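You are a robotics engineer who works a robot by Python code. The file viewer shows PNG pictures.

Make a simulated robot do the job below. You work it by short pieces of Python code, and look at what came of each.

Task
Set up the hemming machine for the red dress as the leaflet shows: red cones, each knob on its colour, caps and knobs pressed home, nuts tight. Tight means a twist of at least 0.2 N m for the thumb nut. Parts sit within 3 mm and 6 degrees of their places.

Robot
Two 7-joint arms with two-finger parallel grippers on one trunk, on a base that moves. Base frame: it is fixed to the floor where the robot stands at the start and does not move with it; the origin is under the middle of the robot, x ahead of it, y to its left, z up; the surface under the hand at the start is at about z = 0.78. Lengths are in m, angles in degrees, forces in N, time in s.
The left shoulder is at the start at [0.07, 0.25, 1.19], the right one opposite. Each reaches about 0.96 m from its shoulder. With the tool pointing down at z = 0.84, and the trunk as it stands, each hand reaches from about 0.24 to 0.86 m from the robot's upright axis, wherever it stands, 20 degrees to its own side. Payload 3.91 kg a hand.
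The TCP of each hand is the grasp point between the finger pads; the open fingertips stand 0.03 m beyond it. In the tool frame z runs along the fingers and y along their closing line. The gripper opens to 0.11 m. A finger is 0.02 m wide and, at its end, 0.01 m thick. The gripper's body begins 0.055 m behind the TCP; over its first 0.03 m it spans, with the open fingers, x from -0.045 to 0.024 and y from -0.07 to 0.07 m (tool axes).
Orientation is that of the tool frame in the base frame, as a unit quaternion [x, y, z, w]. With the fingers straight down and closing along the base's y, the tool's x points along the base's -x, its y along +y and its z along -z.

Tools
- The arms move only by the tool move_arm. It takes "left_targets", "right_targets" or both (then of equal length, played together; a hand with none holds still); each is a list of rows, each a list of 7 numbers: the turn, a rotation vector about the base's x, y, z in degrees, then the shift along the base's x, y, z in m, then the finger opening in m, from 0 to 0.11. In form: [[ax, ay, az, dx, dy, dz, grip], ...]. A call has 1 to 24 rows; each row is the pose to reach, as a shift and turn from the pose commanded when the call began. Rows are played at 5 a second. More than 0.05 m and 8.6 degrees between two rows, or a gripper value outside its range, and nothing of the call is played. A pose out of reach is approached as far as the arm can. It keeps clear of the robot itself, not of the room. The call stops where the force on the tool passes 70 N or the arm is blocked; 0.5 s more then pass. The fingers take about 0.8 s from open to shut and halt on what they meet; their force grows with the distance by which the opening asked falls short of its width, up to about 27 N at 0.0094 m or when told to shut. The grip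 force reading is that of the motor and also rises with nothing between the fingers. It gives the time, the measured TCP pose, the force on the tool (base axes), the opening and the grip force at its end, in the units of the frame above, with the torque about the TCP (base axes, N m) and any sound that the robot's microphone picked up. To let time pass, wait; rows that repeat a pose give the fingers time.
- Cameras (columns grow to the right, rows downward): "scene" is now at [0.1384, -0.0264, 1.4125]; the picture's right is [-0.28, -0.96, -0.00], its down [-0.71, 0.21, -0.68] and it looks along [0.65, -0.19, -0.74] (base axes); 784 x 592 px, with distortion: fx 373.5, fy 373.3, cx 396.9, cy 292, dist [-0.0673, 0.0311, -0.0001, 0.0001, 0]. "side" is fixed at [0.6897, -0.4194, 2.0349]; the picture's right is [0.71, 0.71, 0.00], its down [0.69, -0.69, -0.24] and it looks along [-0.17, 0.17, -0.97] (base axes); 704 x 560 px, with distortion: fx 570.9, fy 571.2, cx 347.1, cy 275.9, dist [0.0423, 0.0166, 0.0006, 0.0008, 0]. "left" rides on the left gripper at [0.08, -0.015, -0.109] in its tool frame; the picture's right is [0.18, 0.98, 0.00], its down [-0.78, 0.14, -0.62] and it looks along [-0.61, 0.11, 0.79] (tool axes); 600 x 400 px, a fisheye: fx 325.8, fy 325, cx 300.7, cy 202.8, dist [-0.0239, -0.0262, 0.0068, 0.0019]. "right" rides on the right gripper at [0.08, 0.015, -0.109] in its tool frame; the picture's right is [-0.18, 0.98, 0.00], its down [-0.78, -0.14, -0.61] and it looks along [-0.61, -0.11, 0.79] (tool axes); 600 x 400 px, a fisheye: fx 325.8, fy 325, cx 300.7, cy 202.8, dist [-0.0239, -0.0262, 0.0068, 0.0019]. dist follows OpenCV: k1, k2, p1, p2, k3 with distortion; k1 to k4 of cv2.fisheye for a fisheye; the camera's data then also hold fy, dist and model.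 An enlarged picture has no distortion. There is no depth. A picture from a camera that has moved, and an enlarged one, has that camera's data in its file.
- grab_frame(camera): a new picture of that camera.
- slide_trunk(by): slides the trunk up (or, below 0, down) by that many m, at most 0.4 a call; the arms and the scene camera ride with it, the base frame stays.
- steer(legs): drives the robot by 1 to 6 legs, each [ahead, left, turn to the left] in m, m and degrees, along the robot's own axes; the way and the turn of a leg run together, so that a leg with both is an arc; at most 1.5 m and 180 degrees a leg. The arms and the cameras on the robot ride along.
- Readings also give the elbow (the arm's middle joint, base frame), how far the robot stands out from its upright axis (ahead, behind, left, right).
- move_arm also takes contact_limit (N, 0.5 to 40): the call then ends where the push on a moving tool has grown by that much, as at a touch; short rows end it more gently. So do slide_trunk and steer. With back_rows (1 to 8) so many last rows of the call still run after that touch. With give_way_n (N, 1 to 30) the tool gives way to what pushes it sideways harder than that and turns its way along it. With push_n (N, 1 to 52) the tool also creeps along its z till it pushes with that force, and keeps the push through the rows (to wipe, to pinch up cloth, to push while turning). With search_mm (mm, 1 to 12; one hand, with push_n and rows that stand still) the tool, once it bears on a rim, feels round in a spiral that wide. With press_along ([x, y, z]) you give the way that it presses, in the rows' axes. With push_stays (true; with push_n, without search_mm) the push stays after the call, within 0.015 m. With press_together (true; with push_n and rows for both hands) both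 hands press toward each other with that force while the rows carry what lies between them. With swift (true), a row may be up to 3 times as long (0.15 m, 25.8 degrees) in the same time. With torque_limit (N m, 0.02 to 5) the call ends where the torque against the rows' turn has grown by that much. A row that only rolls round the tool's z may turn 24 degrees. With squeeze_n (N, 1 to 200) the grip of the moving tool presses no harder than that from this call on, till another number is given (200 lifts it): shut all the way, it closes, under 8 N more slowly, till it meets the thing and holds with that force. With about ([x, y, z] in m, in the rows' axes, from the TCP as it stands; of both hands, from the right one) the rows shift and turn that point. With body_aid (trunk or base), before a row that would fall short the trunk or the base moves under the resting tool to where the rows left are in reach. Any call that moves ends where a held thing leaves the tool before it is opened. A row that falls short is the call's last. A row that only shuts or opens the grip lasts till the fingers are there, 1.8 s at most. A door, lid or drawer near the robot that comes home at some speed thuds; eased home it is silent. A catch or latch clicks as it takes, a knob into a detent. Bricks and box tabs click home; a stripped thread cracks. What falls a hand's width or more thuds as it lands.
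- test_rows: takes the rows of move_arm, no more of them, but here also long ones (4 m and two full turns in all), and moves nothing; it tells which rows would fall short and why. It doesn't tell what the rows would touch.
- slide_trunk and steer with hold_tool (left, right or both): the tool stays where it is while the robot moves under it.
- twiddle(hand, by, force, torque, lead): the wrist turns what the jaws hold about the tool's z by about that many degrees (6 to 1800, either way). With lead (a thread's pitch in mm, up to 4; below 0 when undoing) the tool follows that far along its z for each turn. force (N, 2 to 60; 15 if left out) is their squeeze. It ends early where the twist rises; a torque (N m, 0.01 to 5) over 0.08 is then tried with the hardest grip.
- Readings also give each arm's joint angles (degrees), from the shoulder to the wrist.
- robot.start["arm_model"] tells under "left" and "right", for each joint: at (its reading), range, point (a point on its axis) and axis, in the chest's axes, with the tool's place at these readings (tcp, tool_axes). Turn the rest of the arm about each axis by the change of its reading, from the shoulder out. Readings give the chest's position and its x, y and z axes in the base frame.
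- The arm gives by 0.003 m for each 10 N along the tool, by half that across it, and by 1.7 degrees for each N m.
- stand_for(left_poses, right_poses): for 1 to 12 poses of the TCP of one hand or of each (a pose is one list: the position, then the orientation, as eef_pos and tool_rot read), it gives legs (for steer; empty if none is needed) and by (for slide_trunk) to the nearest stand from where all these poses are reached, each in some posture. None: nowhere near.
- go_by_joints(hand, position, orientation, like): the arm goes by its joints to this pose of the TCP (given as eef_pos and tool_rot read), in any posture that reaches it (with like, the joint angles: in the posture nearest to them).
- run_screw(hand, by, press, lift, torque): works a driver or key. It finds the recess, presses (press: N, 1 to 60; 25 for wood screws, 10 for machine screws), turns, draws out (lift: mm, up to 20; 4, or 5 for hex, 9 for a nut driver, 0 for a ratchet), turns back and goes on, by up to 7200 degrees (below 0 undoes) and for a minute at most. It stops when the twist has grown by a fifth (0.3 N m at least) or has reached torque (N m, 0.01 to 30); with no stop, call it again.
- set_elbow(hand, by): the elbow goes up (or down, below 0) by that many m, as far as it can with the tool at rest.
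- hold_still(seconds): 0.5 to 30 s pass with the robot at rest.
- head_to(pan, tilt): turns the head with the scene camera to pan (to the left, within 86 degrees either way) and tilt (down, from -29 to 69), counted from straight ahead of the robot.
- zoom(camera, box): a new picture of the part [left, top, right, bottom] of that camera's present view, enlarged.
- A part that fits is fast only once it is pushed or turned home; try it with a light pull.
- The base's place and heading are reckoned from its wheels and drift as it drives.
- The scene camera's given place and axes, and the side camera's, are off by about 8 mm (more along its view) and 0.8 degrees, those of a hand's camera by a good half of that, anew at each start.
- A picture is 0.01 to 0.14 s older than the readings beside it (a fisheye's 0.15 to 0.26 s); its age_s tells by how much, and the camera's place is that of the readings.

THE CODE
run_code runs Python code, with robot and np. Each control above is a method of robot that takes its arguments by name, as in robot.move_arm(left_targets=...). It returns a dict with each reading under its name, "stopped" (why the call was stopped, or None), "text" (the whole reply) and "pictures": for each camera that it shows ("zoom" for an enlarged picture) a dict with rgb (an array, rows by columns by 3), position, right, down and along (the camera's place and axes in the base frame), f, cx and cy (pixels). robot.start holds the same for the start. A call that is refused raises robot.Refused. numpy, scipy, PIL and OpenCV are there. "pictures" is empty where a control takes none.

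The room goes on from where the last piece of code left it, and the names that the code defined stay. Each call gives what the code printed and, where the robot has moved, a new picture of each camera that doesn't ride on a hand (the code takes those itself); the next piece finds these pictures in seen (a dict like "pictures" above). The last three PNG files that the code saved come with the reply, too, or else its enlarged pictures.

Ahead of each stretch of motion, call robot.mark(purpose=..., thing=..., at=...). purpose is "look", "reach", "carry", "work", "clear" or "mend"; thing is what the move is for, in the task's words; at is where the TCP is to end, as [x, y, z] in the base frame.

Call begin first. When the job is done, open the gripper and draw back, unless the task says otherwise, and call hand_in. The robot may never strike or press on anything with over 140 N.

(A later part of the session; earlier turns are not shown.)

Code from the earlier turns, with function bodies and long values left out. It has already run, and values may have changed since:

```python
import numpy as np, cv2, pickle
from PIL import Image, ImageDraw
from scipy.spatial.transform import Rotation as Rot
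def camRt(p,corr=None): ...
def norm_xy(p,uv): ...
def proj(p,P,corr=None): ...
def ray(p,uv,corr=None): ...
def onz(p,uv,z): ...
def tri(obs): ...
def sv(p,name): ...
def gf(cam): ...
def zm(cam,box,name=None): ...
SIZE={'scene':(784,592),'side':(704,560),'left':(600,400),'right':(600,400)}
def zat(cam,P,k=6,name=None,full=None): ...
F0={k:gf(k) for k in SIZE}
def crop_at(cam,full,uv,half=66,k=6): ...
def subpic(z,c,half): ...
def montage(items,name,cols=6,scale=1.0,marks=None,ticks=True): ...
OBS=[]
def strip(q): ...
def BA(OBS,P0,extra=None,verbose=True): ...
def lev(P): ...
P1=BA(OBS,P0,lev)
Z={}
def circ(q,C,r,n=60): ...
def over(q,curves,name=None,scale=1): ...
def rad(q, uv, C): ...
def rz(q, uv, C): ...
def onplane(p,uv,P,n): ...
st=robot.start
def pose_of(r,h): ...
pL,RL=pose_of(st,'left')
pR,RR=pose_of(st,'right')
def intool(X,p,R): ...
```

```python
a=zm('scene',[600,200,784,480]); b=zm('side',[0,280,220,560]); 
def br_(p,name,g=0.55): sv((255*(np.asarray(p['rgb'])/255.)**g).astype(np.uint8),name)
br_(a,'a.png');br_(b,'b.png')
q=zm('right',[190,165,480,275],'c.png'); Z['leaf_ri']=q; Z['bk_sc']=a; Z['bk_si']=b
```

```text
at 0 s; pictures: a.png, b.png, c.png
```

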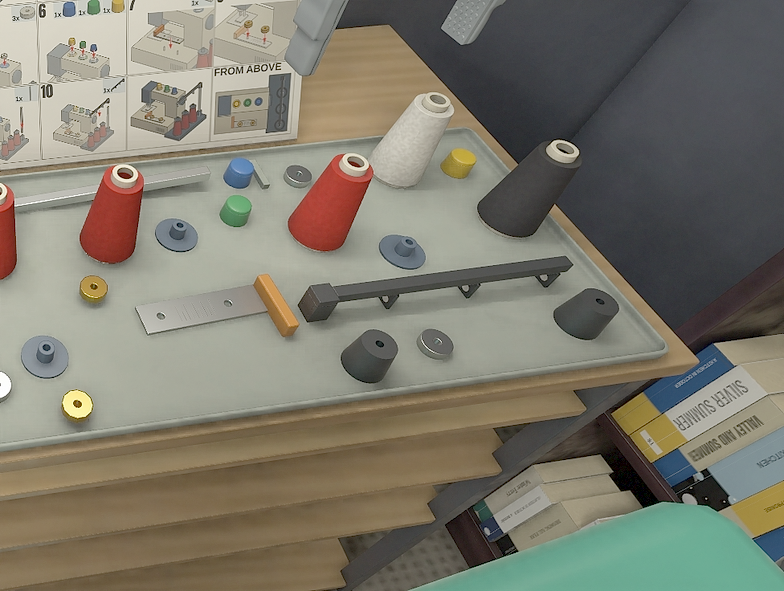

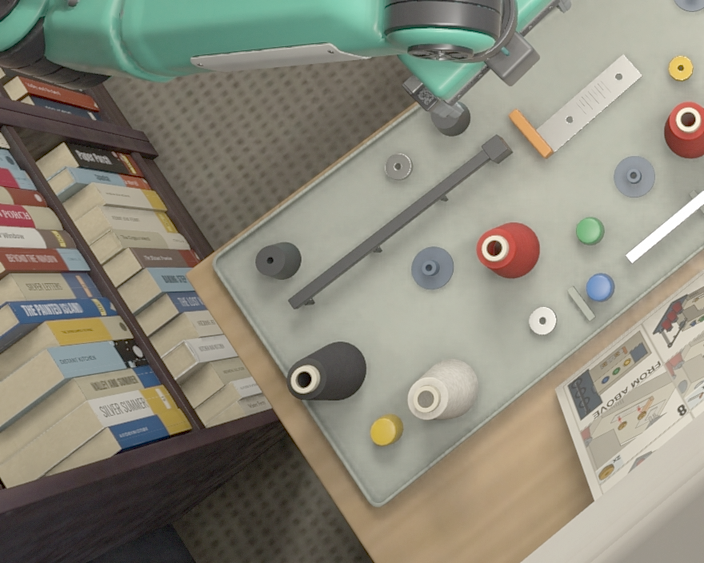

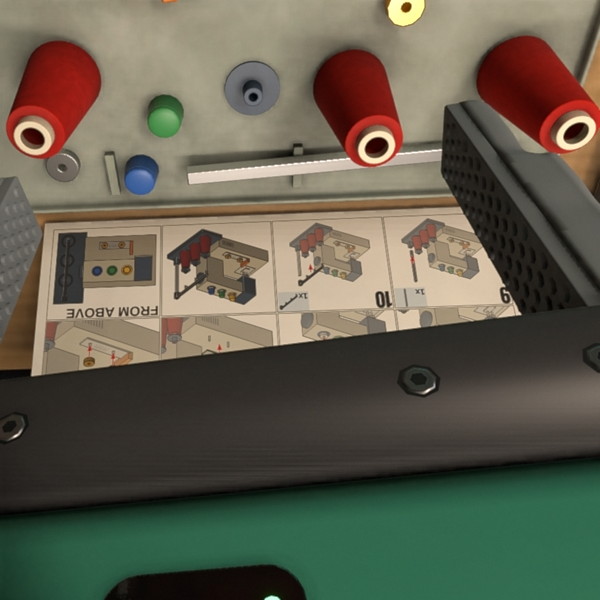

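```python
a,b=Z['bk_sc'],Z['bk_si']
print('shelf front corner',tri([(a,(607,412)),(b,(193,433))]),'book',tri([(a,(650,441)),(b,(160,392))]))
print('bottom front',onz(b,(160,155),0.0),onz(b,(100,85),0.0))
lf=zm('scene',[390,130,590,285])
print('leaflet 9/10 corner',tri([(lf,(227,416)),(Z['leaf_ri'],(395,309))]),tri([(lf,(387,399)),(Z['leaf_ri'],(278,313))]),'bottom',tri([(lf,(387,537)),(Z['leaf_ri'],(271,222))]))
print('black cone',tri([(F0['scene'],(695,271)),(F0['side'],(144,468)),(F0['right'],(77,145))]),'white',tri([(F0['scene'],(636,247)),(F0['side'],(199,477)),(F0['right'],(136,189))]))
src3=r'''
RD=Rot.from_quat([0,1,0,0])
def ori(yaw,tilt=0,roll=0): return Rot.from_euler('z',yaw,degrees=True)*Rot.from_euler('y',tilt,degrees=True)*Rot.from_euler('x',roll,degrees=True)*RD
def pose_of(r,h): return np.array(r[h+'_eef_pos'],float),Rot.from_quat(r[h+'_tool_rot'])
def ytr(R,near=0):
    e=(R*RD.inv()).as_euler('ZYX',degrees=True); e[0]=near+(e[0]-near+180)%360-180; return e
def W(p,yaw,tilt=0,g=None,roll=0,r=0.04): return dict(v=np.array([*p,yaw,tilt,roll],float),g=g,r=r)
def plan(v0,g0,wps,step=0.047,ang=8.2,ease=True,slow_end=1.0):
    V=[np.array([*v0,g0])]
    for w in wps: V.append(np.array([*w['v'],V[-1][6] if w['g'] is None else w['g']]))
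    def L(a,b): return max(np.linalg.norm(a[:3]-b[:3])/step,np.degrees((ori(*a[3:6])*ori(*b[3:6]).inv()).magnitude())/ang,abs(a[3]-b[3])/ang,1e-6)
    pts=[V[0]]
    for i in range(1,len(V)-1):
        a,b,c=V[i-1],V[i],V[i+1]; r=wps[i-1]['r']
        f1=min(0.5 if i>1 else 0.9,r/step/L(a,b)); f2=min(0.5 if i<len(V)-2 else 0.9,r/step/L(b,c))
        s,e=b+(a-b)*f1,b+(c-b)*f2
        pts+=list(np.linspace(pts[-1],s,20)[1:])
        pts+=[(1-t)**2*s+2*t*(1-t)*b+t*t*e for t in np.linspace(0,1,14)[1:]]
    pts+=list(np.linspace(pts[-1],V[-1],30)[1:]); pts=np.array(pts)
    S=np.r_[0,np.cumsum([L(pts[i],pts[i+1]) for i in range(len(pts)-1)])]
    for n in range(1,200):
        w=np.ones(n)
        if ease and n>2:
            w[0]=0.55; w[-1]=0.4*slow_end
            if n>4: w[-2]=0.75*min(1,slow_end*1.2)
        if S[-1]/w.sum()<=1.0: break
    s=np.cumsum(w)/w.sum()*S[-1]
    return np.array([np.interp(s,S,pts[:,k]) for k in range(7)]).T
def torows(path,p0,R0):
    return [[*np.degrees((ori(*v[3:6])*R0.inv()).as_rotvec()).round(3).tolist(),*(v[:3]-p0).round(5).tolist(),float(np.clip(v[6],0,0.11))] for v in path]
ST={'last':robot.start,'yaw':{'left':0.,'right':0.},'g':{'left':0.11,'right':0.11}}
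def cur(h='right'):
    p,R=pose_of(ST['last'],h); e=ytr(R,ST['yaw'][h]); return np.r_[p,e]
def note(r,h='right',quiet=False):
    ST['last']=r; v=cur(h); ST['yaw'][h]=v[3]
    if not quiet: print('t',r['t'],'stop',r['stopped'],'pos',v[:3],'ytr',v[3:].round(2),'F',r[h+'_ft_force'],'M',r[h+'_moment'],'gap',r[h+'_finger_gap'],'gf',r[h+'_grip_force'],'q',np.array(r[h+'_joint angles']).round(0),'chest',r['chest position'])
    ex=[l for l in r['text'].split('\n') if not any(l.startswith(k) for k in ('t:','left_','right_','trunk travel','robot x','stands out','chest','head pan'))]
    if ex: print('   TEXT:',ex)
    return r
def go(wps,h='right',test=False,step=0.047,ang=8.2,ease=True,slow_end=1.0,tail=(),**kw):
    path=plan(cur(h),ST['g'][h],wps,step,ang,ease,slow_end)
    for g in tail: path=np.vstack([path,np.r_[path[-1,:6],g]])
    if test:
        p0,R0=pose_of(ST['last'],h); k=max(1,int(np.ceil(len(path)/24))); sub=path[::-1][::k][::-1]
        print(len(path),'rows:',robot.test_rows(**{h+'_targets':torows(sub,p0,R0)})['text']); return path
    nch=int(np.ceil(len(path)/24))
    for ch in np.array_split(path,nch):
        p0,R0=pose_of(ST['last'],h)
        r=robot.move_arm(**{h+'_targets':torows(ch,p0,R0)},**kw); ST['g'][h]=ch[-1,6]; ST['yaw'][h]=ch[-1,3]; note(r,h)
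        if r['stopped']: break
    return r
def tcp_for(P,yaw,tilt,off):
    return np.array(P,float)-ori(yaw,tilt).apply(off)
'''
open('lib.py','a').write(src3); exec(src3)
print(cur('left'),cur('right'))
go([W([0.60,0.25,1.16],-45,-15),W([0.60,0.40,1.06],-90,-40)],'left',test=True)
pre=tcp_for(P1['hB']+[0,0,0.045],-95,30,[0,0,0.018]); print(pre)
pp=go([W(pre+[0,-0.02,0.06],-85,27,0.05),W(pre,-95,30,0.05)],test=True); print(pp)
```

```text
shelf front corner (array([ 0.3426, -1.0299,  0.4506]), [np.float64(0.9), np.float64(0.9)]) book (array([ 0.2862, -1.0109,  0.4896]), [np.float64(3.6), np.float64(3.6)])
bottom front [-0.1517 -0.9533  0.    ] [-0.3235 -0.9491  0.    ]
leaflet 9/10 corner (array([ 0.733 , -0.316 ,  0.8713]), [np.float64(0.4), np.float64(0.4)]) (array([ 0.7186, -0.4141,  0.8734]), [np.float64(0.1), np.float64(0.1)]) bottom (array([ 0.6771, -0.4098,  0.7969]), [np.float64(0.4), np.float64(0.4)])
black cone (array([ 0.4776, -0.7551,  0.8919]), [np.float64(0.6), np.float64(3.1), np.float64(3.3)]) white (array([ 0.5702, -0.6886,  0.8935]), [np.float64(3.6), np.float64(4.9), np.float64(1.4)])
[0.592  0.0462 1.1583 0.0001 0.1146 0.1146] [ 0.446  -0.4155  1.1351  0.1146  0.      0.    ]
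14 rows: every row is in reach
[ 0.3689 -0.5102  0.8845]
14 rows: every row is in reach
[[  0.4423  -0.4211   1.1259  -4.0125   1.3092   0.       0.1071]
 [  0.4355  -0.4312   1.1091 -11.5164   3.6896   0.       0.1018]
 [  0.4287  -0.4413   1.0922 -19.0202   6.0699   0.       0.0965]
 [  0.4219  -0.4514   1.0754 -26.5241   8.4503   0.       0.0912]
 [  0.4151  -0.4615   1.0586 -34.0279  10.8307   0.       0.0859]
 [  0.4083  -0.4716   1.0418 -41.5318  13.211    0.       0.0806]
 [  0.4015  -0.4817   1.025  -49.0357  15.5914   0.       0.0754]
 [  0.3947  -0.4918   1.0082 -56.5395  17.9718   0.       0.0701]
 [  0.3879  -0.502    0.9914 -64.0434  20.3521   0.       0.0648]
 [  0.3811  -0.5121   0.9746 -71.5472  22.7325   0.       0.0595]
 [  0.3743  -0.5221   0.9577 -79.0512  25.1124   0.       0.0542]
 [  0.3697  -0.5239   0.9316 -86.5671  27.454    0.       0.0507]
 [  0.3689  -0.5159   0.9016 -92.1463  29.1439   0.       0.05  ]
 [  0.3689  -0.5102   0.8845 -95.      30.       0.       0.05  ]]
at 0 s; pictures: scene, side, 138_zoom.png
```

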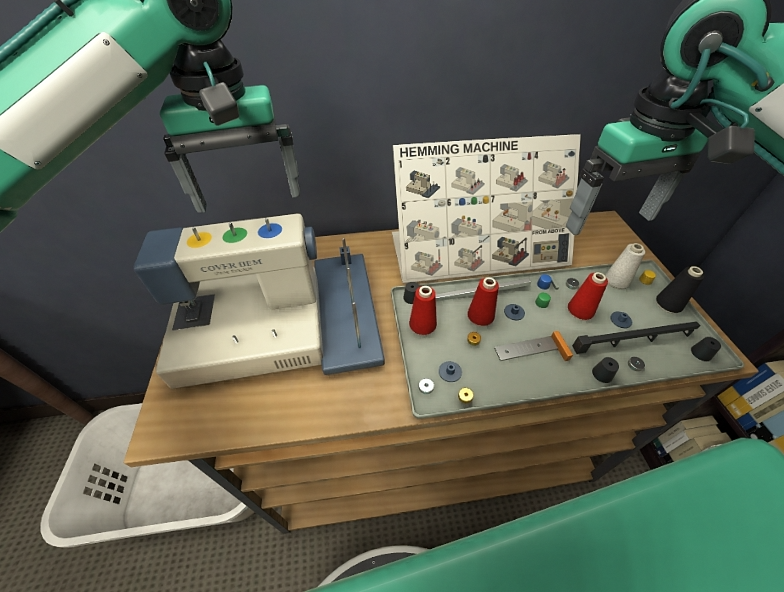

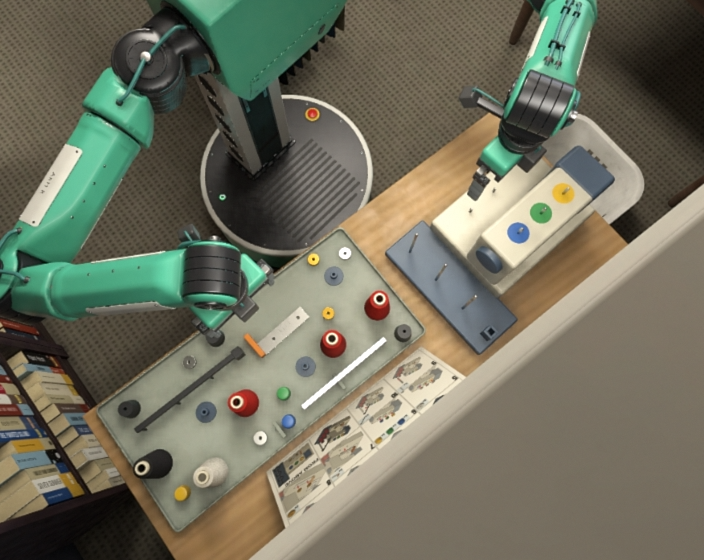

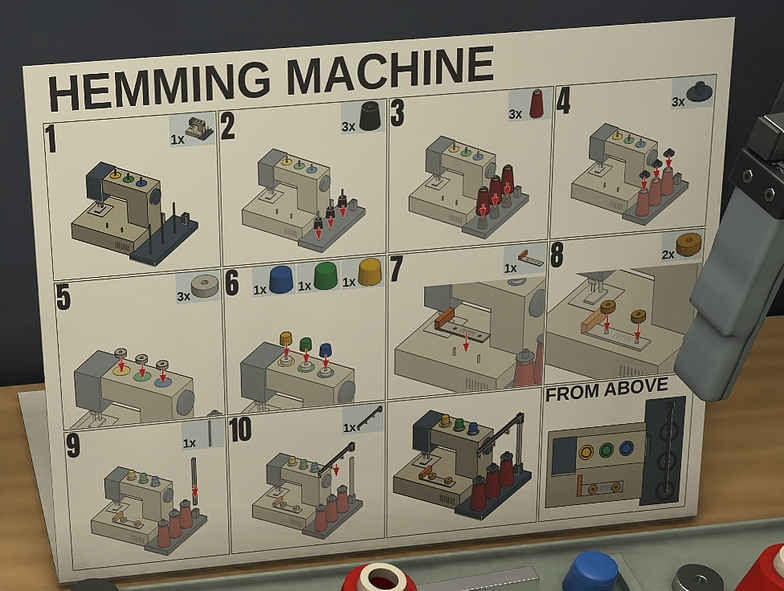

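```python
pl=plan(cur('left'),0.11,[W([0.60,0.25,1.16],-45,-15),W([0.60,0.41,1.07],-90,-40)])
pr=plan(cur('right'),0.11,[W(pre+[0,-0.02,0.06],-85,27,0.05),W(pre,-95,30,0.05)])
print(len(pl),len(pr))
robot.mark(purpose='reach',thing='cone holder',at=pre.tolist())
r=robot.move_arm(left_targets=torows(pl,*pose_of(ST['last'],'left')),right_targets=torows(pr,*pose_of(ST['last'],'right')))
ST['g']['right']=0.05; ST['yaw']={'left':-90,'right':-95}
note(r,'left');note(r,'right')
F={k:gf(k) for k in SIZE}; sv(F['left'],'a.png'); sv(F['right'],'b.png')
```

```text
14 14
t 4.0 stop None pos [0.599  0.4118 1.0729] ytr [-89.76 -40.02  -0.43] F [0.2, -0.4, 0.6] M [-0.04, -0.01, -0.05] gap 0.1097 gf 0.1 q [ 73.  66. -62.  84. 120. -89. -71.] chest [0.0026, -0.0003, 1.1899]
   TEXT: ["left joints allow a turn about the tool's z of: [100.0, -250.0]", "right joints allow a turn about the tool's z of: [340.0, -80.0]"]
t 4.0 stop None pos [ 0.3671 -0.5079  0.8863] ytr [-95.09  30.19  -0.2 ] F [-0.3, -1.0, -0.5] M [-0.01, 0.01, 0.03] gap 0.05 gf 0.1 q [ 50. 100. -78. 110. -58.  58. -92.] chest [0.0026, -0.0003, 1.1899]
   TEXT: ["left joints allow a turn about the tool's z of: [100.0, -250.0]", "right joints allow a turn about the tool's z of: [340.0, -80.0]"]
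at 4 s; pictures: scene, side, a.png, b.png
```

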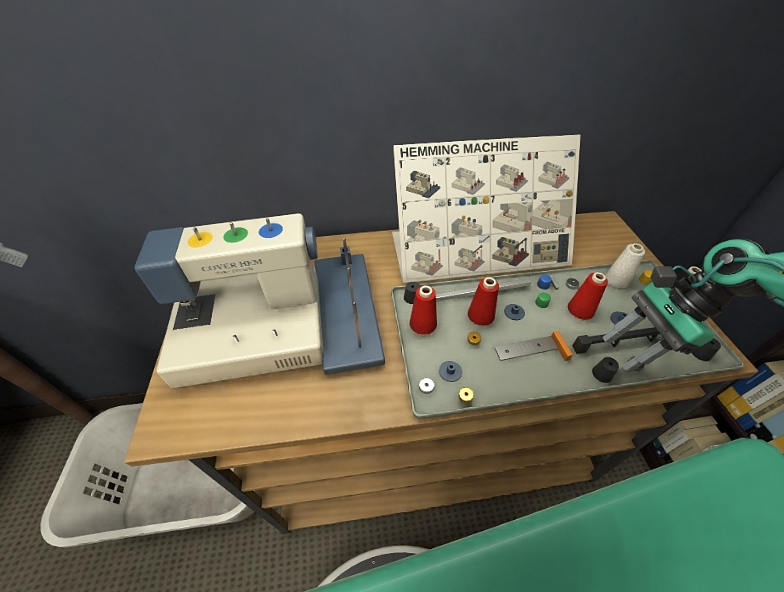

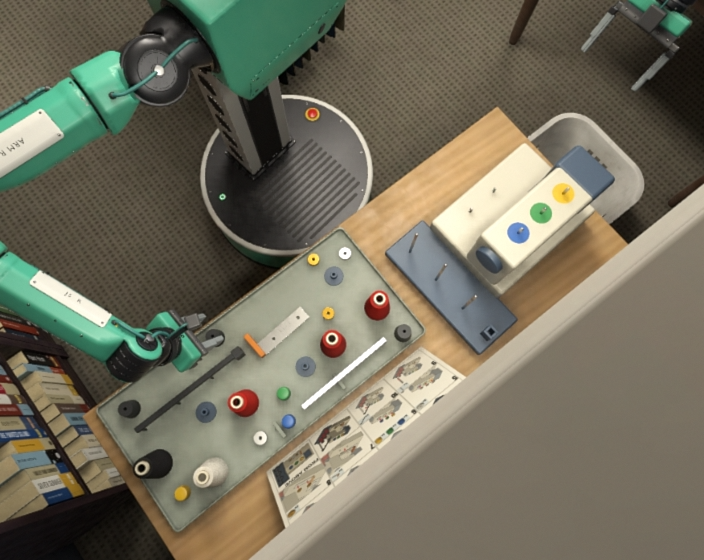

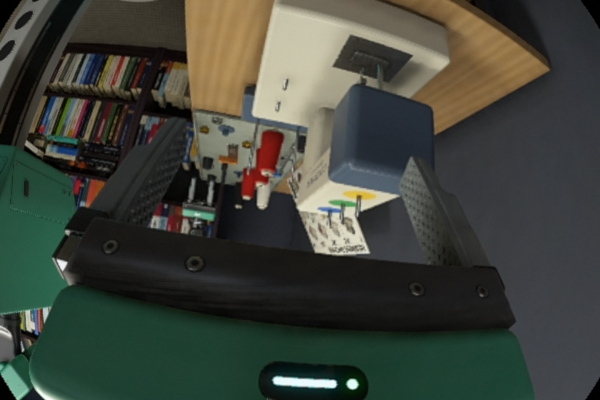

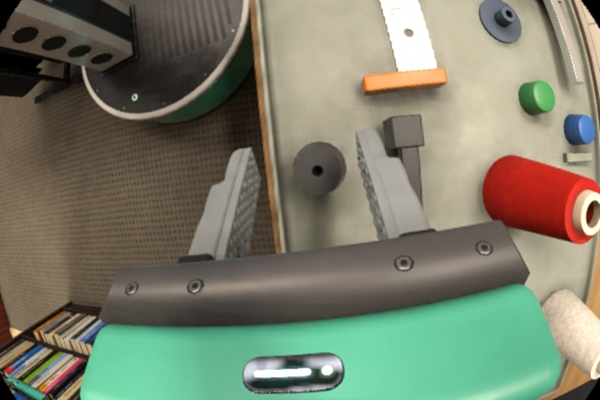

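```python
src4=r'''
from scipy.ndimage import map_coordinates, gaussian_filter
from scipy.optimize import minimize
def fitcirc(q,C,r,rng=0.004,sig=1.0,fixr=False,arc=None,axis=None):
    im=np.sqrt(np.asarray(q['rgb']).astype(float)+4); im=gaussian_filter(im,(sig,sig,0))
    t=np.linspace(0,2*np.pi,72,endpoint=False) if arc is None else np.radians(np.linspace(arc[0],arc[1],60))
    U=np.c_[np.cos(t),np.sin(t),0*t]; C=np.array(C,float)
    if axis is not None: U=Rot.align_vectors([axis],[[0,0,1]])[0].apply(U)
    px=np.linalg.norm(camRt(q)[1]-C)/q['f']
    def score(x):
        c=C+[x[0],x[1],0]; a=proj(q,c+(x[2]-1.5*px)*U); b=proj(q,c+(x[2]+1.5*px)*U)
        A=np.array([map_coordinates(im[...,k],a.T[::-1],order=1,mode='nearest') for k in range(3)]); B=np.array([map_coordinates(im[...,k],b.T[::-1],order=1,mode='nearest') for k in range(3)])
        return -np.mean(np.sqrt(np.linalg.norm(A-B,axis=0)))
    st=max(1.5*px,rng/12); g=np.arange(-rng,rng+1e-9,st)
    best=min(((score((a,b,r)),a,b) for a in g for b in g))
    if fixr:
        s=minimize(lambda y:score([y[0]/1000,y[1]/1000,r]),[best[1]*1000,best[2]*1000],method='Nelder-Mead',options=dict(initial_simplex=np.array([best[1]*1000,best[2]*1000])+np.vstack([np.zeros(2),np.eye(2)*0.3]),xatol=0.01)); x=np.r_[s.x/1000,r]
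    else:
        x0=np.array([best[1],best[2],r])*1000
        s=minimize(lambda y:score(y/1000),x0,method='Nelder-Mead',options=dict(initial_simplex=x0+np.vstack([np.zeros(3),np.eye(3)*0.3]),xatol=0.01)); x=s.x/1000
    return C+[x[0],x[1],0],x[2],-s.fun
def look(cam,P,half=100,full=None,k=6):
    full=full or gf(cam); return crop_at(cam,full,proj(full,P),half=half,k=k)
'''
open('lib.py','a').write(src4); exec(src4)
it=[];mk={};NEW={}
for n,rr in (('hB',0.0033),('g2',0.0037),('cap2',0.003),('c3',0.008)):
    q=look('right',P1[n],150,F['right']); c,r_,s=fitcirc(q,P1[n],rr,0.006); print(n,(c-P1[n])*1000,r_,s)
    it.append((n,q)); mk[n]=[proj(q,c),proj(q,P1[n])]; NEW[n]=(q,proj(q,c))
for n in ('s1','s2','ky','kg','kb','p1','c1','cap1'):
    q=look('left',P1[n],75,F['left']); it.append((n,q)); mk[n]=[proj(q,P1[n])]; NEW[n]=(q,None)
it=[(n,dict(q,rgb=np.array(Image.fromarray(q['rgb']).resize((300,300),Image.BICUBIC)))) for n,q in it]
for n in mk:
    if NEW[n][1] is None: mk[n]=(np.array(mk[n])+0.5)*2-0.5
montage(it,'a.png',cols=4,scale=1,marks=mk)
```

```text
hB [ 3.2601 -2.0987  0.    ] 0.0035168506344862216 2.157565983292586
g2 [ 3.4614 -2.2323  0.    ] 0.003949574430923162 3.444639354045284
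cap2 [ 3.8194 -1.9403  0.    ] 0.003513867361331475 3.009834949541186
c3 [ 3.2188 -2.3772  0.    ] 0.007689538836831349 3.139519402671217
at 4 s; pictures: a.png
```

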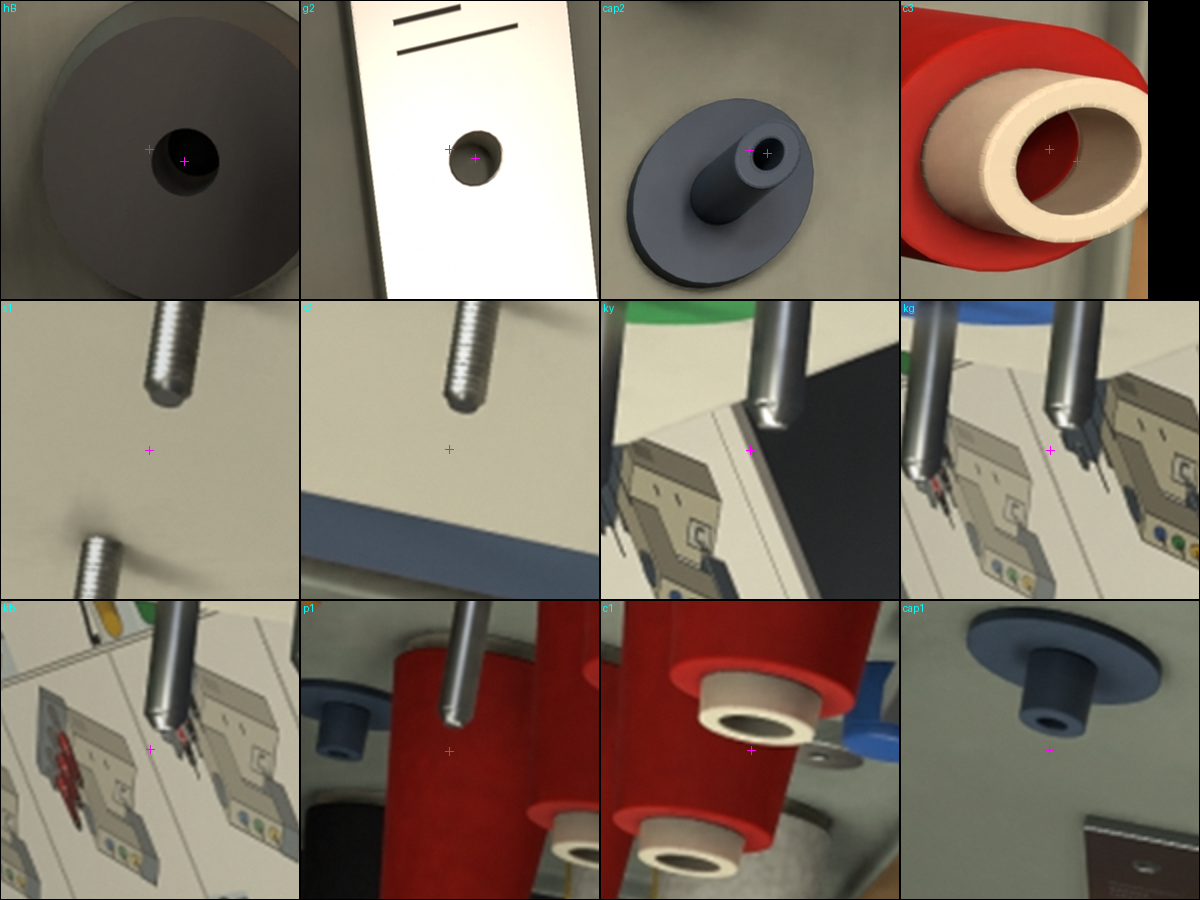

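```python
for n in ('hB','g2','cap2','c3'): OBS.append((n,strip(NEW[n][0]),NEW[n][1],1.5))
for n,(x,y) in {'s1':(169,398),'s2':(465,406),'ky':(772,425),'kg':(1066,423),'kb':(164,727),'p1':(455,725),'c1':(756,726),'cap1':(1052,723)}.items():
    OBS.append((n,strip(NEW[n][0]),(np.array([x%300,y%300])+0.5)/2-0.5,1.5))
P2=BA(OBS,P1,lev)
print(np.linalg.norm(P2['p1']-P2['p3']),np.linalg.norm(P2['ky']-P2['kb']),np.linalg.norm(P2['s1']-P2['s2']),np.linalg.norm(P2['g1']-P2['g2']))
```

```text
scene [-0.4694 -0.4704 -0.4516] [3.3984 3.4751 4.3181] sd [0.0938 0.0555 0.0397] [0.7763 1.2847 1.5247]
side [-0.1997  0.0974  0.5596] [2.3692 0.0435 1.7532] sd [0.0835 0.0925 0.0342] [1.9489 1.7487 2.4193]
left [-0.6159 -0.1631 -0.3731] [ 0.988  -1.2768  5.205 ] sd [0.0722 0.0582 0.0526] [0.5739 0.958  1.2065]
right [-0.6302  0.0561 -0.0314] [-2.3147 -0.3102  0.4553] sd [0.0775 0.0571 0.0534] [0.4935 0.816  1.2271]
Kb [ 0.6122 -0.5144  0.804 ] [0.9 1.  1.5] [('sc', 0.2), ('si', 0.2)]
Kg [ 0.5636 -0.4821  0.804 ] [0.9 1.  1.5] [('sc', 0.2), ('si', 0.2)]
Ky [ 0.5584 -0.7617  0.804 ] [0.9 1.3 1.5] [('sc', 0.5), ('si', 0.3)]
c1 [ 0.5778 -0.2085  0.8908] [0.3 0.3 1. ] [('sc', 0.2), ('si', 0.3), ('ri', 0.3), ('le', 0.2), ('le', 0.7)]
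c2 [ 0.5657 -0.3342  0.8907] [0.3 0.4 1.1] [('sc', 0.3), ('si', 0.2), ('ri', 0.4), ('le', 0.4)]
c3 [ 0.5201 -0.5521  0.8908] [0.4 0.6 1.1] [('sc', 0.7), ('si', 0.1), ('ri', 0.4), ('ri', 0.6)]
cap1 [ 0.458  -0.2235  0.8011] [0.3 0.3 1. ] [('sc', 0.4), ('si', 0.5), ('ri', 0.4), ('le', 0.9)]
cap2 [ 0.5562 -0.4096  0.8012] [0.4 0.4 1. ] [('sc', 0.3), ('si', 0.1), ('ri', 0.6), ('ri', 0.7)]
cap3 [ 0.4728 -0.6232  0.8012] [0.4 0.7 1. ] [('sc', 0.3), ('si', 0.7), ('ri', 0.4)]
d1 [ 0.4401 -0.1695  0.7924] [0.4 0.3 1. ] [('sc', 0.4), ('si', 0.3), ('ri', 0.3)]
d2 [ 0.3705 -0.5774  0.7924] [0.4 0.7 1. ] [('sc', 0.5), ('si', 0.2), ('ri', 0.3)]
d3 [ 0.5938 -0.5787  0.7924] [0.4 0.7 1. ] [('sc', 0.4), ('si', 0.2), ('ri', 0.4)]
g1 [ 0.468  -0.3464  0.7873] [0.3 0.4 1. ] [('sc', 0.1), ('si', 0.2), ('ri', 0.1)]
g2 [ 0.4635 -0.416   0.7873] [0.3 0.4 1. ] [('sc', 0.5), ('si', 0.3), ('ri', 0.2), ('ri', 0.1)]
hA [ 0.6573 -0.2094  0.8189] [0.4 0.3 1. ] [('sc', 0.3), ('si', 0.3), ('le', 0.5)]
hB [ 0.372  -0.5029  0.819 ] [0.4 0.5 1. ] [('sc', 0.3), ('ri', 0.9), ('ri', 0.6)]
hC [ 0.3554 -0.7281  0.819 ] [0.5 0.9 1. ] [('sc', 0.1), ('si', 0.4), ('ri', 0.5)]
kb [0.688  0.0447 1.0293] [0.4 0.4 1.1] [('sc', 0.5), ('si', 0.1), ('le', 0.2), ('le', 0.3)]
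kg [0.6929 0.1042 1.0293] [0.4 0.4 1.1] [('sc', 0.7), ('si', 0.3), ('le', 0.7), ('le', 0.7)]
ky [0.6975 0.164  1.0293] [0.4 0.5 1.1] [('sc', 0.5), ('si', 0.1), ('le', 0.2), ('le', 0.7)]
n1 [ 0.4005 -0.2301  0.7982] [0.3 0.3 1. ] [('sc', 0.5), ('si', 0.5), ('ri', 0.7)]
n2 [ 0.5106 -0.2938  0.7982] [0.3 0.4 1. ] [('sc', 0.5), ('si', 0.2), ('ri', 0.5)]
p1 [ 0.5443 -0.0688  0.9364] [0.3 0.3 1. ] [('sc', 0.1), ('si', 0.2), ('ri', 0.6), ('le', 0.4), ('le', 0.5)]
p2 [ 0.6284 -0.0755  0.9364] [0.3 0.3 1. ] [('sc', 0.6), ('si', 0.3), ('ri', 0.4), ('le', 0.4)]
p3 [ 0.7131 -0.082   0.9364] [0.5 0.3 1. ] [('sc', 0.5), ('si', 0.3), ('ri', 0.7)]
s1 [0.5863 0.1478 0.8667] [0.3 0.4 0.9] [('sc', 0.9), ('si', 0.4), ('le', 0.7), ('le', 0.7)]
s2 [0.5807 0.0781 0.8667] [0.3 0.4 0.9] [('sc', 0.5), ('si', 0.6), ('le', 0.5), ('le', 0.5)]
0.1693472428830963 0.11965462313296078 0.06987240325786147 0.06969818102442199
at 4 s; pictures: none, as the robot has not moved
```

```python
q=zm('right',[235,120,335,187],'a.png'); q2=zm('scene',[560,350,690,440],'b.png'); Z['t1']=q;Z['t2']=q2
```

```text
at 4 s; pictures: a.png, b.png
```

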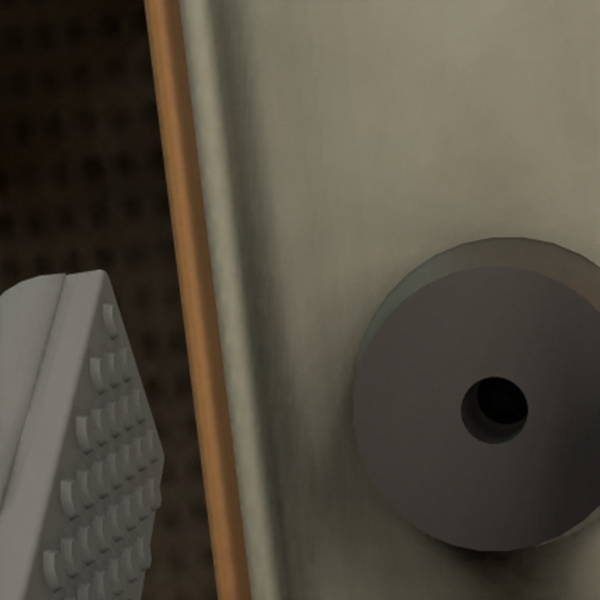

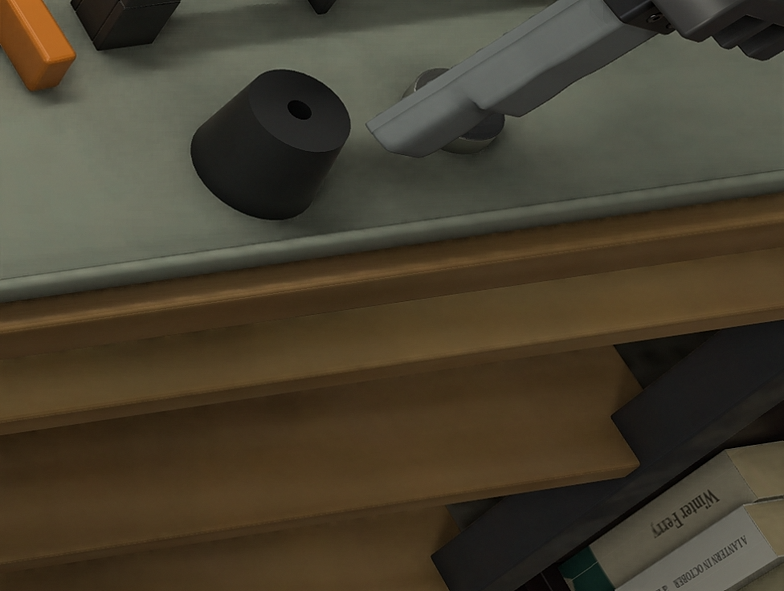

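```python
t,d1=ray(q,(197,30)); _,d2=ray(q,(262,570)); n=np.cross(d1,d2)
rim=onplane(q2,(290,250),t,n); print('rim',rim)
assert rim[2]<0.795
P=dict(P2)
G0=0.018
tg=tcp_for(P['hB']-[0,0,0.006],-95,30,[0,0,G0]); print(tg)
robot.mark(purpose='reach',thing='cone holder',at=tg.tolist())
r=go([W(tg+[0,0,0.025],-95,30,0.048,r=0.015),W(tg,-95,30,0.046)],step=0.03,tail=[0.0])
F['right']=gf('right'); sv(F['right'],'a.png'); zat('scene',P['hB'],6,'b.png')
```

```text
rim [ 0.3409 -0.4911  0.789 ]
[ 0.3713 -0.5119  0.8286]
t 5.3 stop None pos [ 0.3703 -0.5117  0.8272] ytr [-94.9   29.68  -0.12] F [0.2, -0.2, -0.8] M [-0.01, -0.02, -0.01] gap 0.0002 gf 18.8 q [ 46.  96. -81. 106. -59.  52. -95.] chest [0.0028, -0.0004, 1.1899]
   TEXT: ["right joints allow a turn about the tool's z of: [260.0, -70.0]"]
at 5 s; pictures: scene, side, a.png, b.png
```

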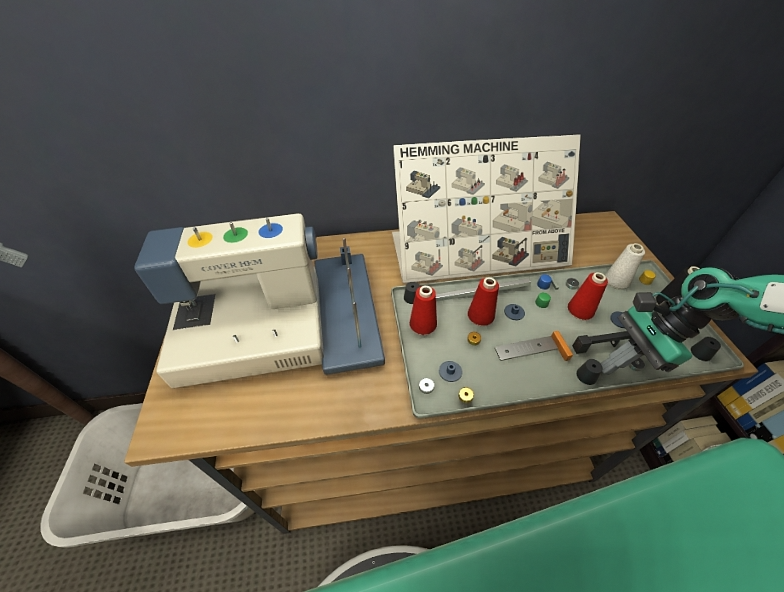

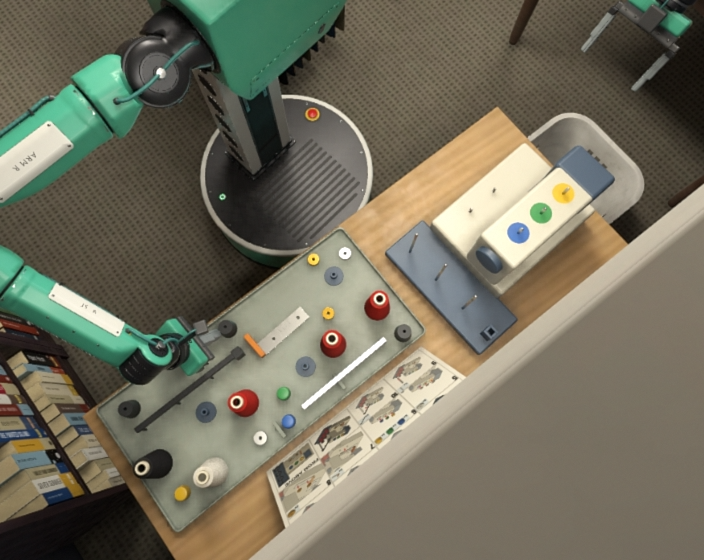

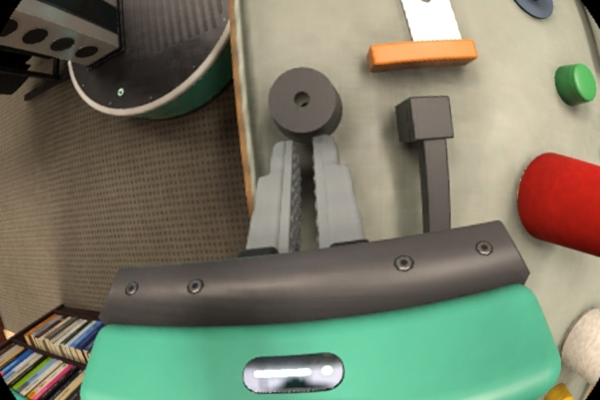

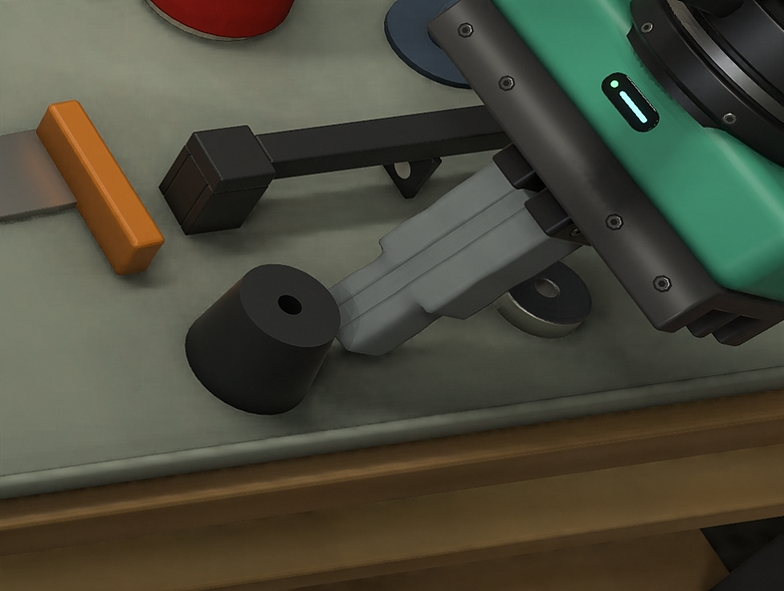

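```python
p,R=pose_of(ST['last'],'right')
def box_pts(p,R,x,y,z):
    E=[]
    for a in (0,1):
        for b in (0,1):
            E+=[np.linspace([x[0],y[a],z[b]],[x[1],y[a],z[b]],25),np.linspace([x[a],y[0],z[b]],[x[a],y[1],z[b]],25),np.linspace([x[a],y[b],z[0]],[x[a],y[b],z[1]],40)]
    return p+R.apply(np.vstack(E))
fb=box_pts(p,R,(-0.01,0.01),(-0.01,0.01),(0.0,0.03))
for cam,nm,k in (('scene','a.png',6),('side','b.png',6),('right','c.png',3)):
    q=zat(cam,P['hB'],k)
    cs=[proj(q,fb),circ(q,P['hB'],0.0135),circ(q,P['hB']-[0,0,0.035],0.0175)]
    over(q,cs,nm)
    Z[cam]=q
```

```text
at 5 s; pictures: a.png, b.png, c.png
```

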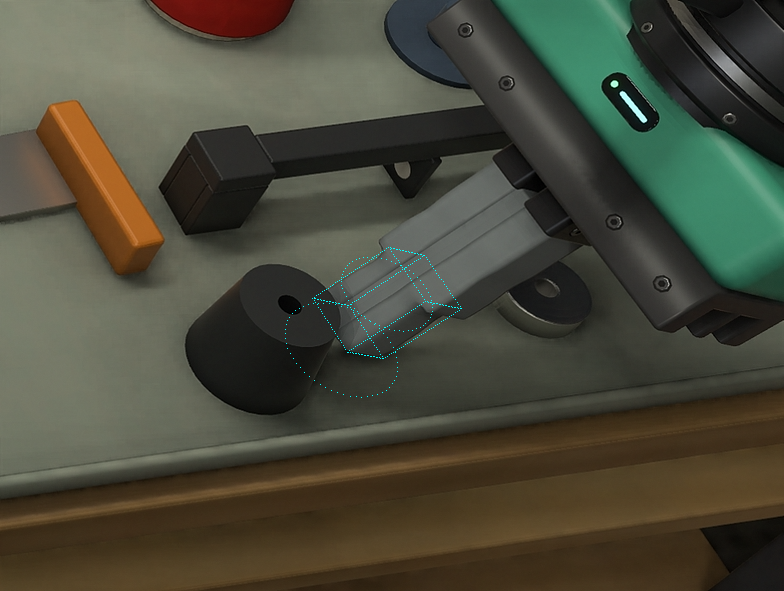

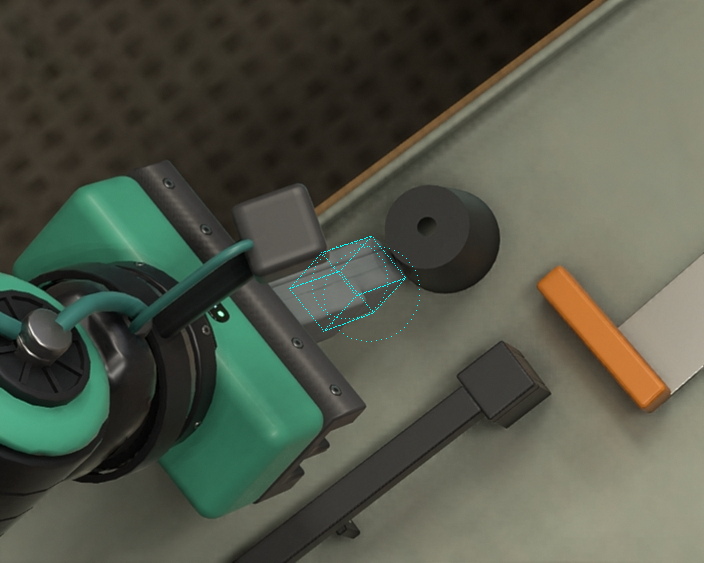

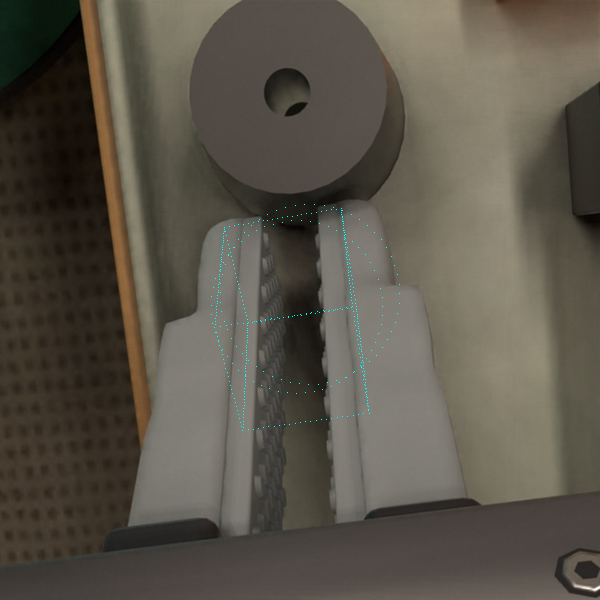

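```python
f=gf('right'); print(f['age_s'])
q=look('right',P['Kg'],200,f); c,r_,s=fitcirc(q,P['Kg'],0.0115,0.008); print('Kg',(c-P['Kg'])*1000,r_)
over(q,[circ(q,c,r_),circ(q,P['Kg'],0.0115)],'a.png')
o=[]
for cam in ('scene','side'):
    g=P['hB']+[0,0.03,0]; q=look(cam,g,100); c,r_,s=fitcirc(q,g,0.0035,0.008); print(cam,c,r_,s); o.append((q,proj(q,c)))
print(tri(o))
q=look('right',c,200,f); c2,r_,s=fitcirc(q,c,0.0035,0.008); print('right',c2,r_)
c3,r3,s=fitcirc(q,c2,0.014,0.002); print('outer',c3,r3)
print(ST['last']['text'])
```

```text
0.23
Kg [0.87   0.1459 0.    ] 0.012691881376167096
scene [ 0.3771 -0.4706  0.819 ] 0.0035189676645403776 2.3230181435134867
side [ 0.3765 -0.4705  0.819 ] 0.0031464954996008325 1.6500857485891331
(array([ 0.3768, -0.4704,  0.8196]), [np.float64(0.2), np.float64(0.2)])
right [ 0.3783 -0.4708  0.819 ] 0.003532546632011518
outer [ 0.3783 -0.4708  0.819 ] 0.014975974397157173
t: 5.3
left_eef_pos: [0.5992, 0.4118, 1.0728]
left_tool_rot: [0.664, 0.665, -0.244, 0.24]
left_ft_force: [0.3, -0.5, -0.4]
left_moment: [-0.01, 0.0, 0.0]
left_finger_gap: 0.1097
left_grip_force: 0.1
left_joint angles: [73.2, 66.5, -62.2, 84.0, 120.5, -89.4, -71.0]
left_elbow: [0.2437, 0.6089, 1.1468]
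right_eef_pos: [0.3703, -0.5117, 0.8272]
right_tool_rot: [0.712, 0.654, 0.188, -0.174]
right_ft_force: [0.2, -0.2, -0.8]
right_moment: [-0.01, -0.02, -0.01]
right_finger_gap: 0.0002
right_grip_force: 18.8
right_joint angles: [46.2, 95.6, -81.0, 105.7, -59.4, 52.1, -95.0]
right_elbow: [0.0571, -0.6504, 1.2057]
right joints allow a turn about the tool's z of: [260.0, -70.0]
trunk travel left (down, up): [-0.625, 0.315]
robot x, y, heading: [-0.0006, 0.0001, 0.0]
stands out: [0.669, 0.29, 0.682, 0.711]
chest position: [0.0028, -0.0004, 1.1899]
chest axes: [[1.0, 0.0, -0.0027], [0.0, 1.0, 0.0003], [0.0027, -0.0003, 1.0]]
head pan, tilt: [-16.3, 47.1]
at 5 s; pictures: a.png
```

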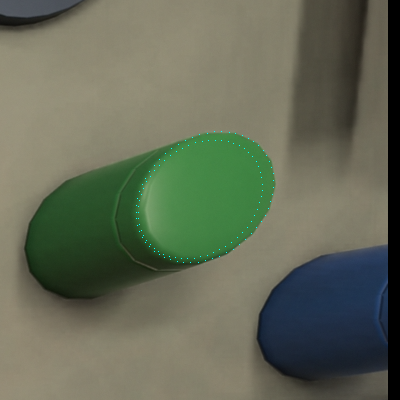

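```python
P['hB']=np.array([0.3770,-0.4705,0.819])
a,b,c=Z['g_sc'],Z['g_si'],Z['g_ri']
for n,(u1,u2,u3) in {'fence -x -y':((600,358),(131,313),(60,213)),'fence -x +y':((569,364),(153,293),(97,208)),'fence +x -y':((505,202),(241,438),(91,418)),'fence +x +y':((474,207),(262,419),(125,415))}.items():
    print(n,tri([(a,u1),(b,u2),(c,u3)]))
print('plate',tri([(a,(93,302)),(b,(524,194)),(c,(494,360))]),tri([(a,(133,388)),(b,(470,133)),(c,(497,255))]))
print('fence foot',onplane(a,(554,397),np.array([0.4,-0.446,0]),np.array([0.066,1,0])))
```

```text
fence -x -y (array([ 0.417 , -0.458 ,  0.8014]), [np.float64(0.2), np.float64(0.3), np.float64(0.4)])
fence -x +y (array([ 0.4175, -0.4471,  0.8022]), [np.float64(0.3), np.float64(0.6), np.float64(0.8)])
fence +x -y (array([ 0.4765, -0.4623,  0.8003]), [np.float64(1.0), np.float64(1.4), np.float64(0.7)])
fence +x +y (array([ 0.4773, -0.4516,  0.8006]), [np.float64(0.9), np.float64(0.9), np.float64(0.7)])
plate (array([ 0.485 , -0.3279,  0.7865]), [np.float64(0.0), np.float64(0.1), np.float64(0.1)]) (array([ 0.4541, -0.326 ,  0.7856]), [np.float64(0.6), np.float64(0.4), np.float64(0.3)])
fence foot [ 0.4156 -0.447   0.7869]
at 5 s; pictures: none, as the robot has not moved
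```

```python
def grip(g,h='right',n=1,**kw):
    r=robot.move_arm(**{h+'_targets':[[0,0,0,0,0,0,g]]*n},**kw); ST['g'][h]=g; return note(r,h)
tg=tcp_for(P['hB']-[0,0,0.007],-95,30,[0,0,G0]); print(tg)
robot.mark(purpose='mend',thing='cone holder',at=tg.tolist())
path=plan(cur(),0.046,[W(tg,-95,30,0.046)],step=0.02)
rows=[[0,0,0,0,0,0,0.046]]+torows(path,*pose_of(ST['last'],'right'))
r=note(robot.move_arm(right_targets=rows)); ST['g']['right']=0.046
zat('scene',P['hB'],6,'a.png'); zat('right',P['hB'],3,'b.png')
```

```text
[ 0.3762 -0.4795  0.8276]
t 6.8 stop None pos [ 0.3758 -0.4808  0.8282] ytr [-95.38  30.12  -0.02] F [-0.5, 0.6, 0.1] M [-0.01, 0.0, -0.01] gap 0.0458 gf 0.0 q [ 46.  94. -80. 109. -62.  50. -89.] chest [0.0029, -0.0002, 1.1899]
   TEXT: ["right joints allow a turn about the tool's z of: [260.0, -80.0]"]
at 7 s; pictures: scene, side, a.png, b.png
```

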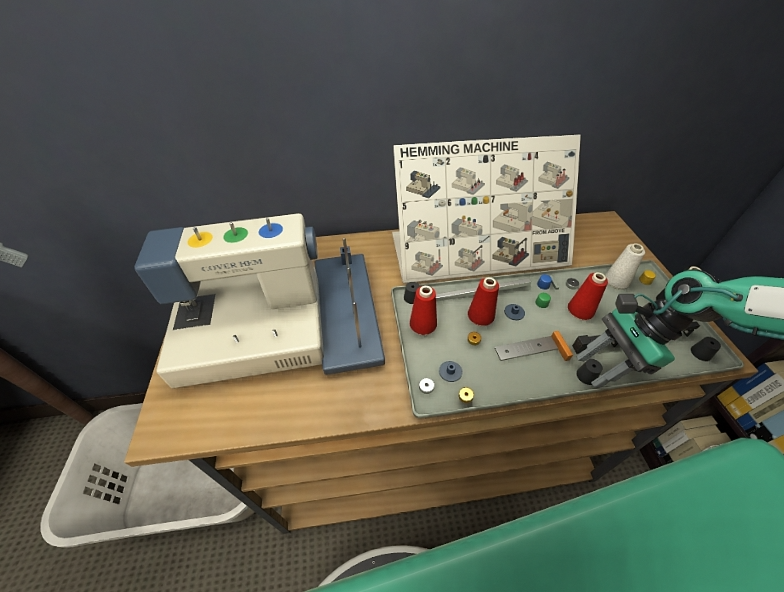

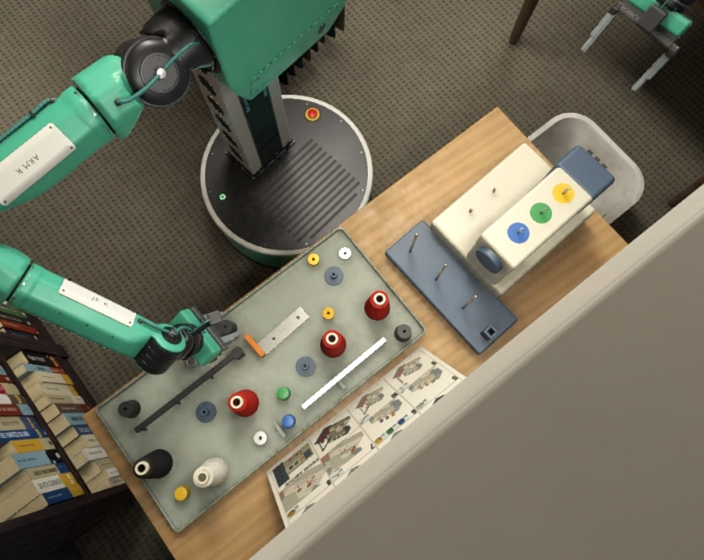

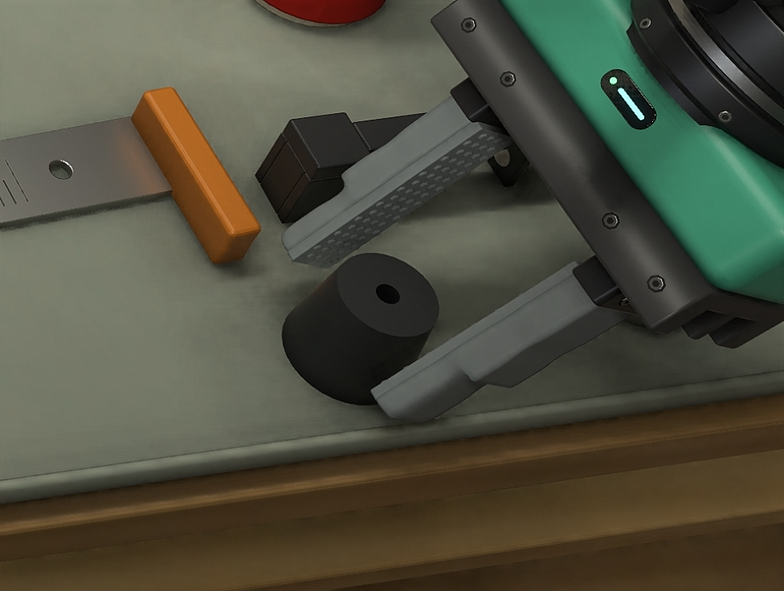

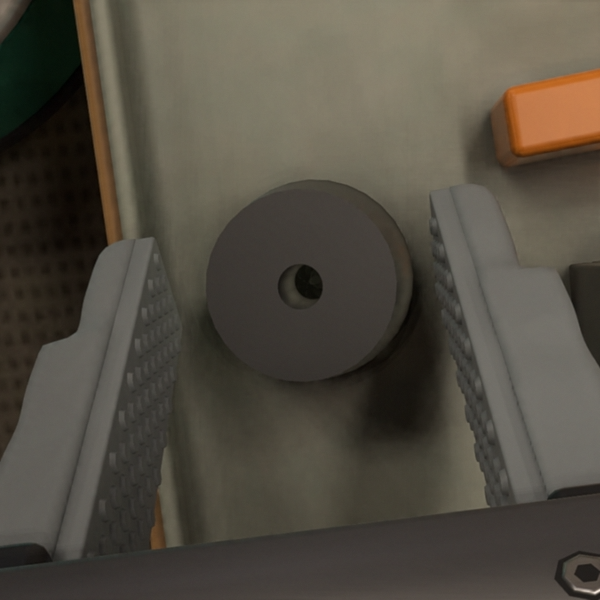

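```python
r=grip(0.0,squeeze_n=10)
zat('scene',P['hB'],6,'a.png'); zat('right',P['hB'],3,'b.png')
```

```text
t 8.3 stop None pos [ 0.3746 -0.4791  0.829 ] ytr [-95.33  30.13   0.16] F [-0.7, 0.4, -0.3] M [0.0, -0.03, -0.01] gap 0.0344 gf 8.5 q [ 46.  94. -80. 109. -62.  50. -90.] chest [0.0028, -0.0002, 1.1899]
   TEXT: ["right joints allow a turn about the tool's z of: [260.0, -80.0]"]
at 8 s; pictures: scene, side, a.png, b.png
```

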